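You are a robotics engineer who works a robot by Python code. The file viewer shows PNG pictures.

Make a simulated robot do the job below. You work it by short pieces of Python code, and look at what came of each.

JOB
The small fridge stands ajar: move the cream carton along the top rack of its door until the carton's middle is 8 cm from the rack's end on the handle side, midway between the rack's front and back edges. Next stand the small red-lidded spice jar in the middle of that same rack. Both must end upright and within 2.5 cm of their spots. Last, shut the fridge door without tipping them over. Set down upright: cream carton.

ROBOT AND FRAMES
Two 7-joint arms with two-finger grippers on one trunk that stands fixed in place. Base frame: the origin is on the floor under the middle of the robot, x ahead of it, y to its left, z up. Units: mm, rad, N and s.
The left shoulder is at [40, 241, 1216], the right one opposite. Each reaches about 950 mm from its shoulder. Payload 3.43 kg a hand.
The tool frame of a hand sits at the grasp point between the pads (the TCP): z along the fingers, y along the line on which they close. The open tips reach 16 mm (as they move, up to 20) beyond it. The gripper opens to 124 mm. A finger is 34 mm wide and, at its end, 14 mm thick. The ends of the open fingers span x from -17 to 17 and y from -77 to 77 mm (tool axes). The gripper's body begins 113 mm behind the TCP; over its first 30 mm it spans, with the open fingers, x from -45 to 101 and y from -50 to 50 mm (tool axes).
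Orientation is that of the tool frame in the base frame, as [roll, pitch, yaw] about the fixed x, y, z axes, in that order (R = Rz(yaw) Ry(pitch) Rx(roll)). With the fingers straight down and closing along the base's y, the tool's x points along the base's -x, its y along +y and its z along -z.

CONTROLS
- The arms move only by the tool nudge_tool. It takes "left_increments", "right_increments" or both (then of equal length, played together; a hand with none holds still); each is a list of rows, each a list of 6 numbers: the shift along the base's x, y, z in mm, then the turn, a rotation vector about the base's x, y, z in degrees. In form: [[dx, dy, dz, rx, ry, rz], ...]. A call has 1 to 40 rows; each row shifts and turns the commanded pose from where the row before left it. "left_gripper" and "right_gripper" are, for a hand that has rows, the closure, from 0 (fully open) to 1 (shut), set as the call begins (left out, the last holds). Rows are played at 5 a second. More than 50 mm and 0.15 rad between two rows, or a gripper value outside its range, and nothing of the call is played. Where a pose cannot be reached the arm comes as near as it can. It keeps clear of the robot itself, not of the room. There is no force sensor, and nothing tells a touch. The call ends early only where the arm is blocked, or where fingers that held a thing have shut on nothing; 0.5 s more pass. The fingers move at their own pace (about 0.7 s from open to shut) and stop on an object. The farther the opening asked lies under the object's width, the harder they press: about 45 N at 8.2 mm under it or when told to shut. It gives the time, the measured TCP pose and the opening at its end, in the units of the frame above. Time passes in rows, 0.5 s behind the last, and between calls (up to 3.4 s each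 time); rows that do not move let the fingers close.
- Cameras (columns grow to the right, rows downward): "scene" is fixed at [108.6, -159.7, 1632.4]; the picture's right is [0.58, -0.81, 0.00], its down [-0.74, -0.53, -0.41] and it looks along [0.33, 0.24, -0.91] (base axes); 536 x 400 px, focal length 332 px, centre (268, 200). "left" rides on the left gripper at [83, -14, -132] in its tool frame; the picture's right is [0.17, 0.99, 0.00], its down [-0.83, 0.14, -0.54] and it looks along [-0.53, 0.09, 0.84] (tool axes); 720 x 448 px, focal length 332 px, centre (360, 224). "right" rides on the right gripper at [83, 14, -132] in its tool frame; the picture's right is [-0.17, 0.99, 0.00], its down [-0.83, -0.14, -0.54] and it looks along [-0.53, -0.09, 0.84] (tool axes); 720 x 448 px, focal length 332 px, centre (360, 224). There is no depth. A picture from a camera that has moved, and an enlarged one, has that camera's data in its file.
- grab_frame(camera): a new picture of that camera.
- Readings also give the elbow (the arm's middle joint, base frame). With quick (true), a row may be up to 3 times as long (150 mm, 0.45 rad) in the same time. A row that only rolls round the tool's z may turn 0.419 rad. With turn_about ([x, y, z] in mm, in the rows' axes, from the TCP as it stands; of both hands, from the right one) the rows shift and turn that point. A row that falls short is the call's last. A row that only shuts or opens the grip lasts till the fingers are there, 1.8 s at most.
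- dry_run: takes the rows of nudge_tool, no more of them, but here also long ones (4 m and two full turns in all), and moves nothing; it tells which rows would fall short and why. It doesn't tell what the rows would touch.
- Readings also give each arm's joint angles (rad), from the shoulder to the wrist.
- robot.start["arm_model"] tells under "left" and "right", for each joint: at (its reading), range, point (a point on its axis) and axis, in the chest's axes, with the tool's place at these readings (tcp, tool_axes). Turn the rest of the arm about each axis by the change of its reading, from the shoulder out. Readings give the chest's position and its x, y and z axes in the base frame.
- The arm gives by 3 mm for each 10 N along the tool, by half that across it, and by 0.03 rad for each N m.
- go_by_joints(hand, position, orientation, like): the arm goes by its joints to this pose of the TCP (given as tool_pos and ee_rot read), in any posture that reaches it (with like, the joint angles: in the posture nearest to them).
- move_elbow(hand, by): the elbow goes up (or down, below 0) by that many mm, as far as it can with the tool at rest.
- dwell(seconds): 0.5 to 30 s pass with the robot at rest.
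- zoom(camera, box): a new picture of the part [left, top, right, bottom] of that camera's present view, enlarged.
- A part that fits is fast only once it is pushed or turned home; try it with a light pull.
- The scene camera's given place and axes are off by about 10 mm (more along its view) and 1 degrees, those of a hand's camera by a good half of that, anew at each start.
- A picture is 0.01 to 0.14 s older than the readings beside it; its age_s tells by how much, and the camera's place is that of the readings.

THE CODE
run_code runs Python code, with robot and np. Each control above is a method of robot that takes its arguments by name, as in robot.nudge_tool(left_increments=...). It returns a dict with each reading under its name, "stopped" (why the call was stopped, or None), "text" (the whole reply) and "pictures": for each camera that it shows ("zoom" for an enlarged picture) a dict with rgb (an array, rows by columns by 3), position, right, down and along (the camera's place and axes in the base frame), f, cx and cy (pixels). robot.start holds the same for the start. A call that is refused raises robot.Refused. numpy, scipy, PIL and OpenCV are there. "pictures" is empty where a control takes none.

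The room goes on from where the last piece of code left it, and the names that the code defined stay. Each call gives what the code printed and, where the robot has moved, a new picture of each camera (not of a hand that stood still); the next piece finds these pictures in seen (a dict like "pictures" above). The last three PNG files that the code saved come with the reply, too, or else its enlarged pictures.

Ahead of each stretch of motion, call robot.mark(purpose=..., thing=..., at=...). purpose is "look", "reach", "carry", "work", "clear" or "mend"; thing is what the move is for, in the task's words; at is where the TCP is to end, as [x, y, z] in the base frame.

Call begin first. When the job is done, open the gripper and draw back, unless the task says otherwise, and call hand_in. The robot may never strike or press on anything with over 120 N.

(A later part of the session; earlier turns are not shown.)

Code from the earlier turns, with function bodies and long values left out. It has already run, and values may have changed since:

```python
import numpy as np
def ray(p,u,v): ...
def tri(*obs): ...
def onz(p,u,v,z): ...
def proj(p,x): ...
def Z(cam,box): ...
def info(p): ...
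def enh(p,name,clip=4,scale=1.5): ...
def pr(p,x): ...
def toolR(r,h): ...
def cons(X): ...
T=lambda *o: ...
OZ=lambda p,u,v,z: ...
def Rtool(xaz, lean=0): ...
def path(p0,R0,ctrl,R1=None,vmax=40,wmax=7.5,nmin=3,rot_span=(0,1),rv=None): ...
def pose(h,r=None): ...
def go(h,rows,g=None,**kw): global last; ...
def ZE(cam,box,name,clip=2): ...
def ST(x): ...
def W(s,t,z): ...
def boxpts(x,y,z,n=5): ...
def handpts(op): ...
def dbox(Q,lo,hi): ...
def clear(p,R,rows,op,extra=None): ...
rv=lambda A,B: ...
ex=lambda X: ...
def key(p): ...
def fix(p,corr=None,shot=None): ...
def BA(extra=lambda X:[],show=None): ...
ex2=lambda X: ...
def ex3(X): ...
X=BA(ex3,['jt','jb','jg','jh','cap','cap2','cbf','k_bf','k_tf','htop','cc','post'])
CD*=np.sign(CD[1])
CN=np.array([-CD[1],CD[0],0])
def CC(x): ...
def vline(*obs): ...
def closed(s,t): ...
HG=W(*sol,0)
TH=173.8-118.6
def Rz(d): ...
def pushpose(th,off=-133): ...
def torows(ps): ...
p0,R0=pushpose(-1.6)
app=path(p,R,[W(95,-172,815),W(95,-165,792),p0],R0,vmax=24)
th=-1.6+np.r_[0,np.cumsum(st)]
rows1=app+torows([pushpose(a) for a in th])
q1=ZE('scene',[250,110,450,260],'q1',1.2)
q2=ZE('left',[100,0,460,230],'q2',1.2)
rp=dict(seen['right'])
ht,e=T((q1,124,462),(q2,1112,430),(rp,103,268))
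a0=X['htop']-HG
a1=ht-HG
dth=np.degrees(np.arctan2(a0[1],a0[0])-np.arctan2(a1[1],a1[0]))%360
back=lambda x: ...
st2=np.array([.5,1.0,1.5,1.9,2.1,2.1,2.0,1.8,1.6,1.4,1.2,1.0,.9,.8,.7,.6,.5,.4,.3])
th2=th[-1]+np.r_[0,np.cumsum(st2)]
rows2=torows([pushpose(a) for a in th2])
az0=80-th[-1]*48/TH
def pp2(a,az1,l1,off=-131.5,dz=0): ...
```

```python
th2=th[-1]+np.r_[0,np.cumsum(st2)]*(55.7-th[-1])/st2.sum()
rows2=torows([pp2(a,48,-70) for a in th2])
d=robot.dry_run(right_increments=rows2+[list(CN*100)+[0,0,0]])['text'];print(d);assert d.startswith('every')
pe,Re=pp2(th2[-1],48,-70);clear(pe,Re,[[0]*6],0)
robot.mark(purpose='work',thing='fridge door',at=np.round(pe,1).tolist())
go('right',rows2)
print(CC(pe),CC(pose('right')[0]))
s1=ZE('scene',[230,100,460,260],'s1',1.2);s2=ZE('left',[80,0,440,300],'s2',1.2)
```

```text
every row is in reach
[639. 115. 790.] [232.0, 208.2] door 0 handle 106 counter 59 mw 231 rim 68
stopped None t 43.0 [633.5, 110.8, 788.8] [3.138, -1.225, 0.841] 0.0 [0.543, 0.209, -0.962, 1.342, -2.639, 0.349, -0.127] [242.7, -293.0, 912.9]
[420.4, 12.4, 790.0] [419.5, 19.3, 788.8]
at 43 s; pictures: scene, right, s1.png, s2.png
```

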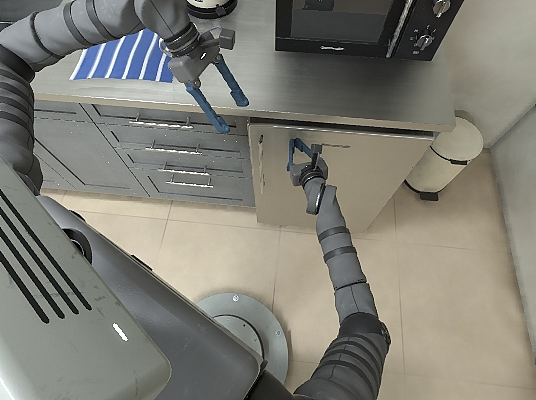

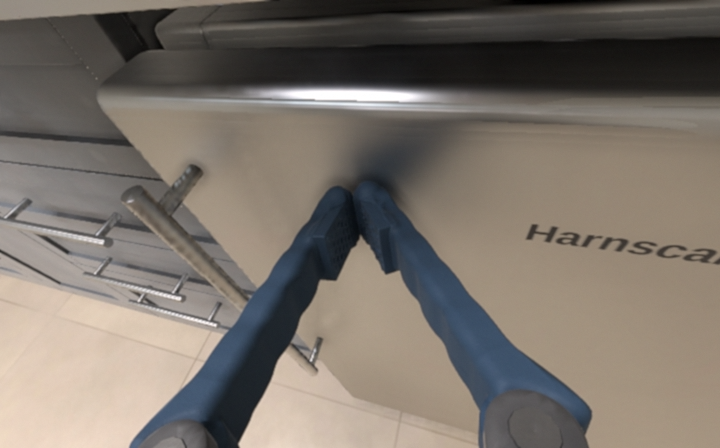

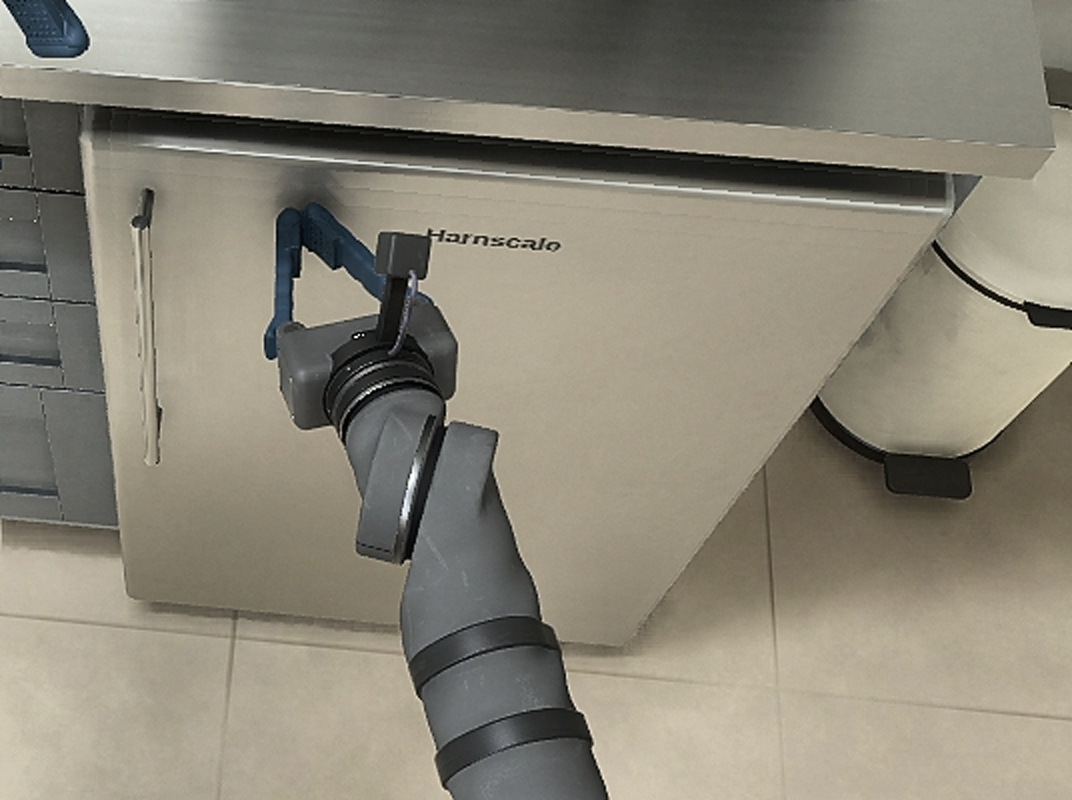

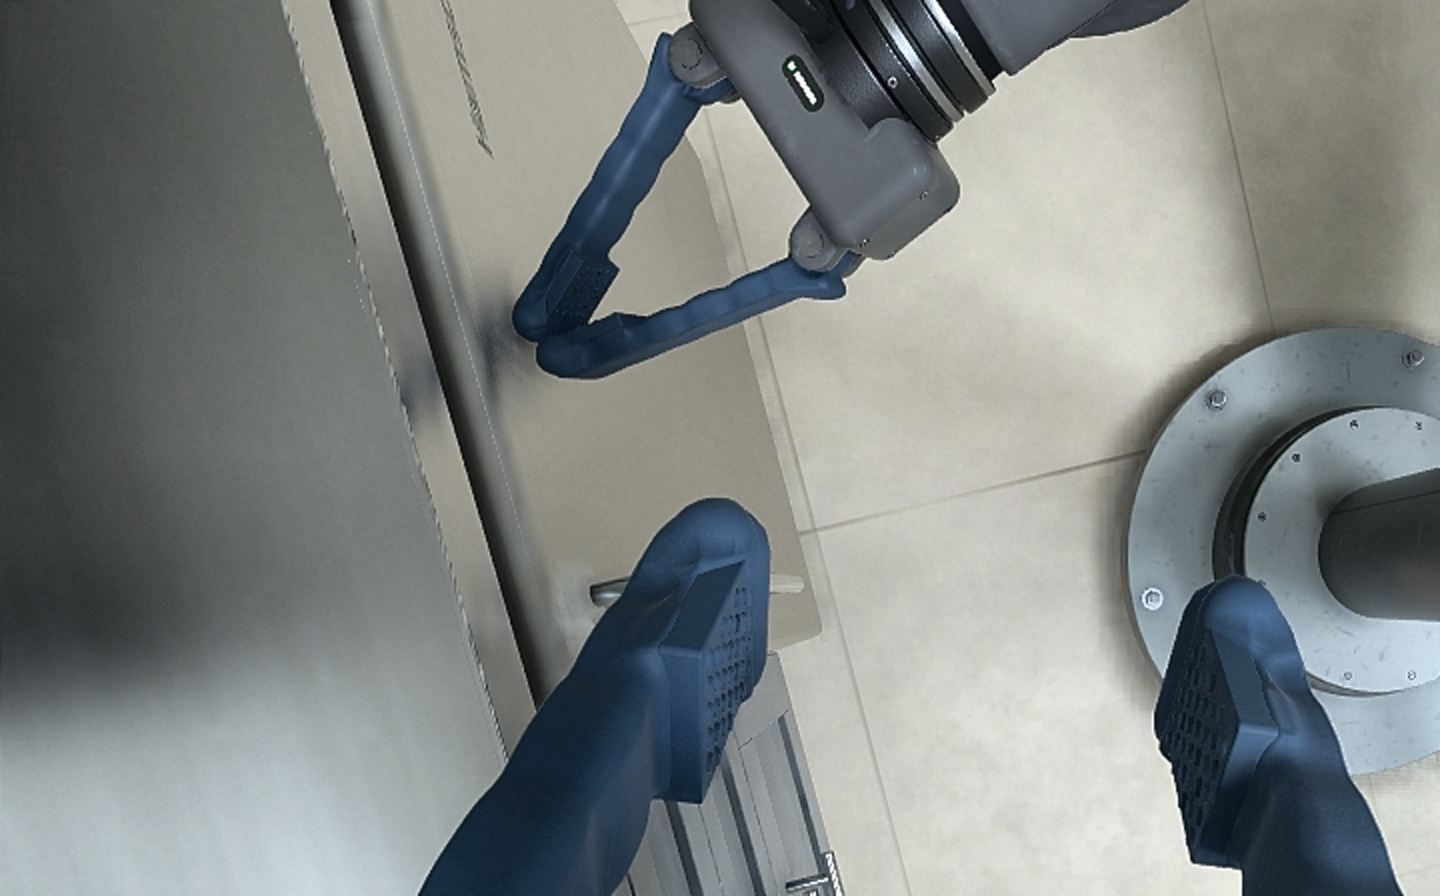

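```python
a,b=OZ(s1,150,147,843),OZ(s1,930,208,843);print(CC(a),CC(b))
ang_=np.degrees(np.arctan2((a-b)@CN,(a-b)@CD));print('door angle',ang_);assert abs(ang_)<0.6
dv=CN*0.97-CD*0.24
rows=[list(dv*k)+[0,0,0] for k in (12,26,32,30,20,8)]
d=robot.dry_run(right_increments=rows)['text'];print(d);assert d.startswith('every')
robot.mark(purpose='clear',thing='fridge door',at=np.round(pe+dv*128,1).tolist())
go('right',rows,0.0)
t1=ZE('scene',[230,100,460,260],'t1',1.2);t2=ZE('right',[120,0,520,200],'t2',2)
```

```text
[522.8, -1.6, 843.0] [39.7, -3.7, 843.0]
door angle 0.24447181746258836
every row is in reach
stopped None t 44.8 [544.3, 28.6, 789.7] [-3.128, -1.222, 0.819] 124.1 [0.244, 0.417, -0.791, 1.74, -2.679, 0.452, -0.227] [144.2, -371.2, 884.5]
at 45 s; pictures: scene, right, t1.png, t2.png
```

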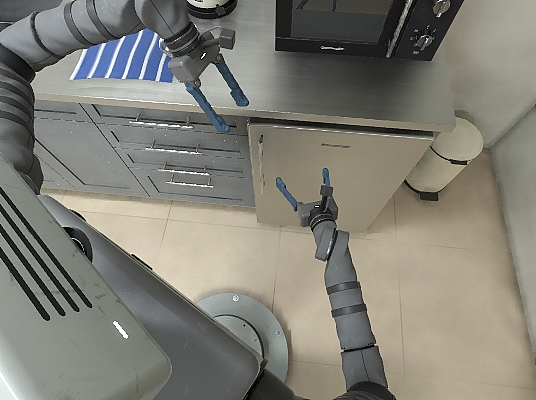

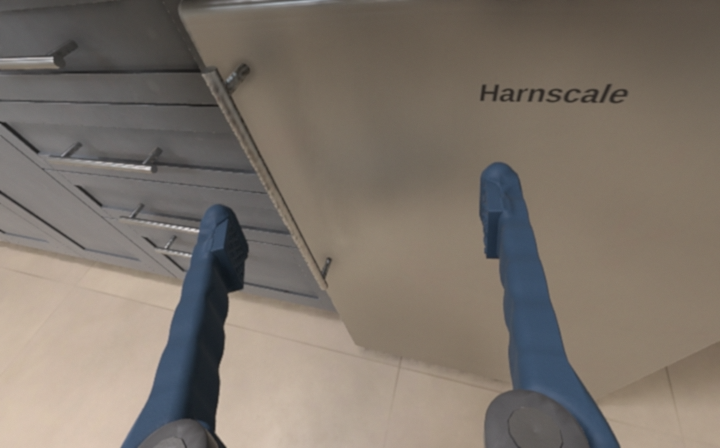

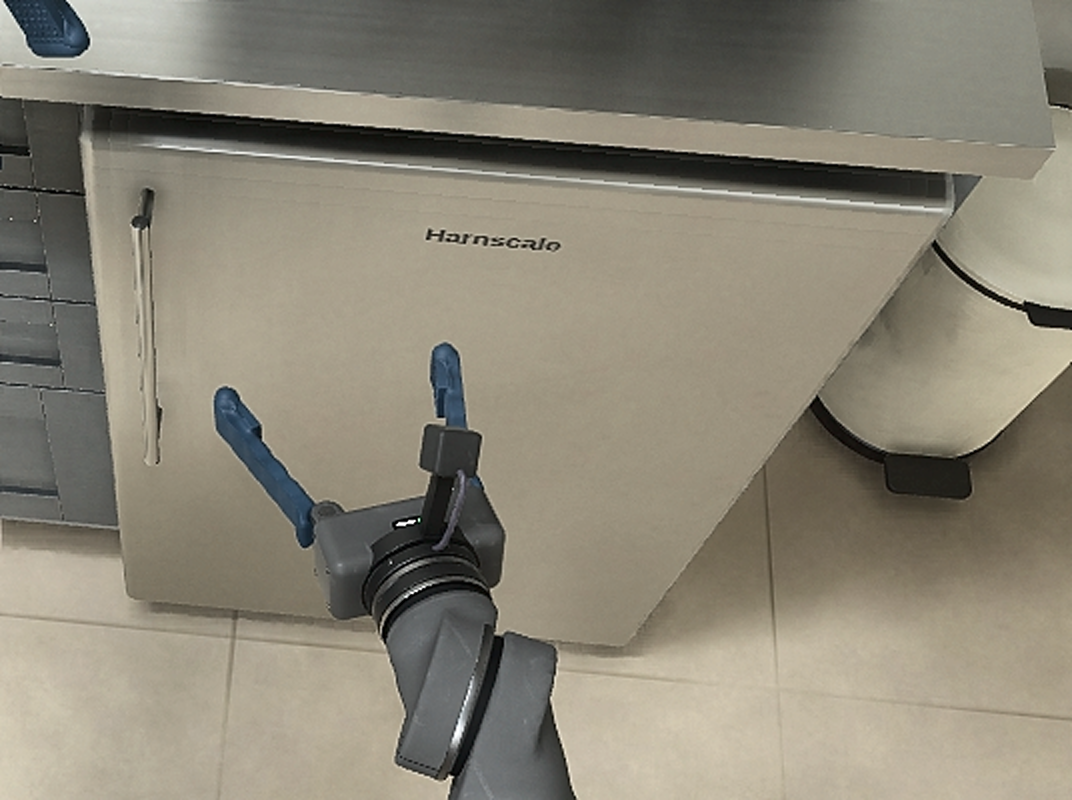

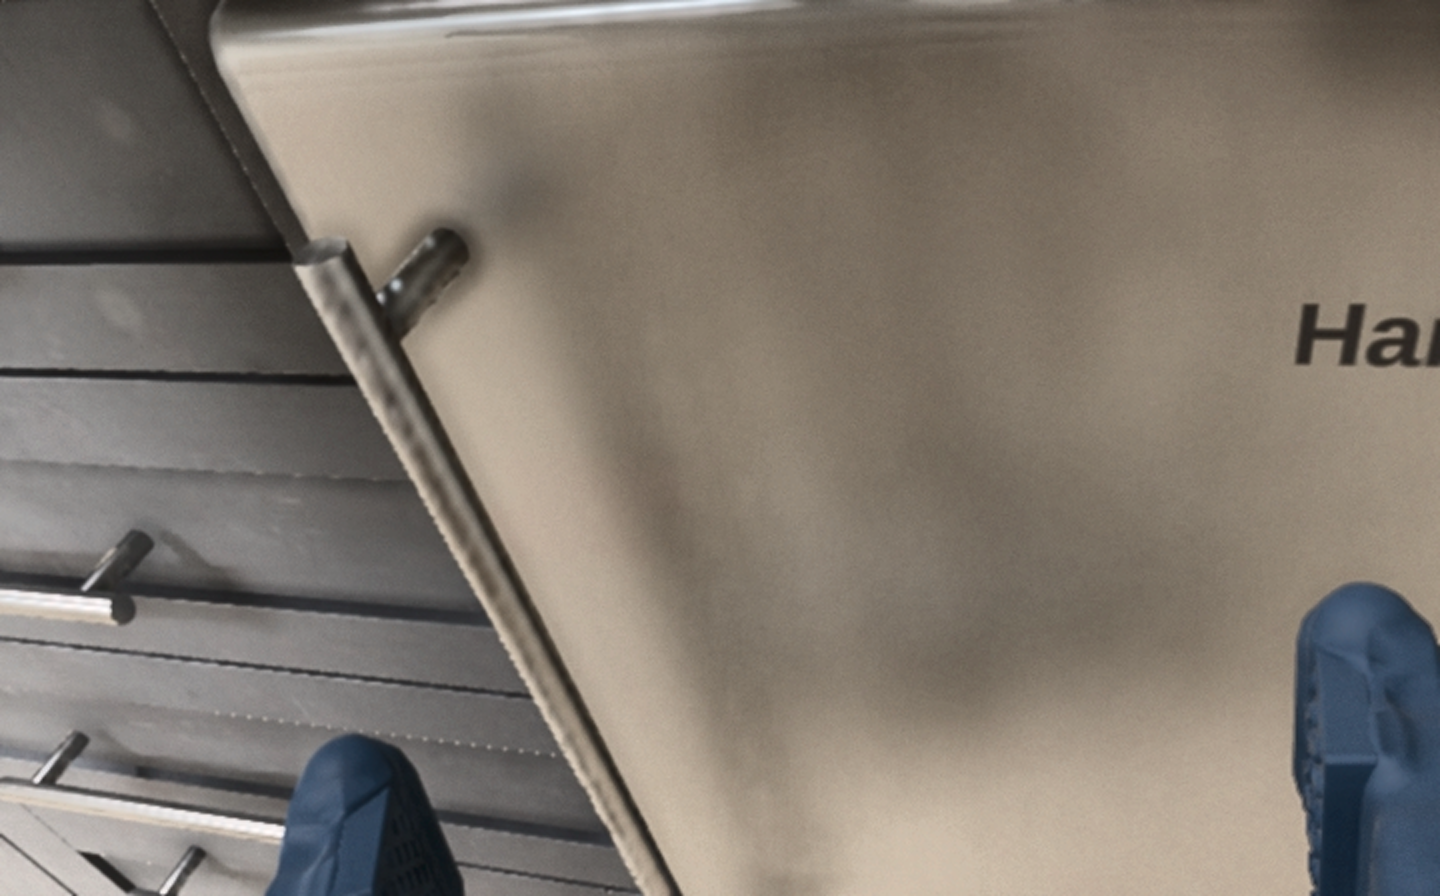

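Request:
hand_in()

```text
Handed in.
```

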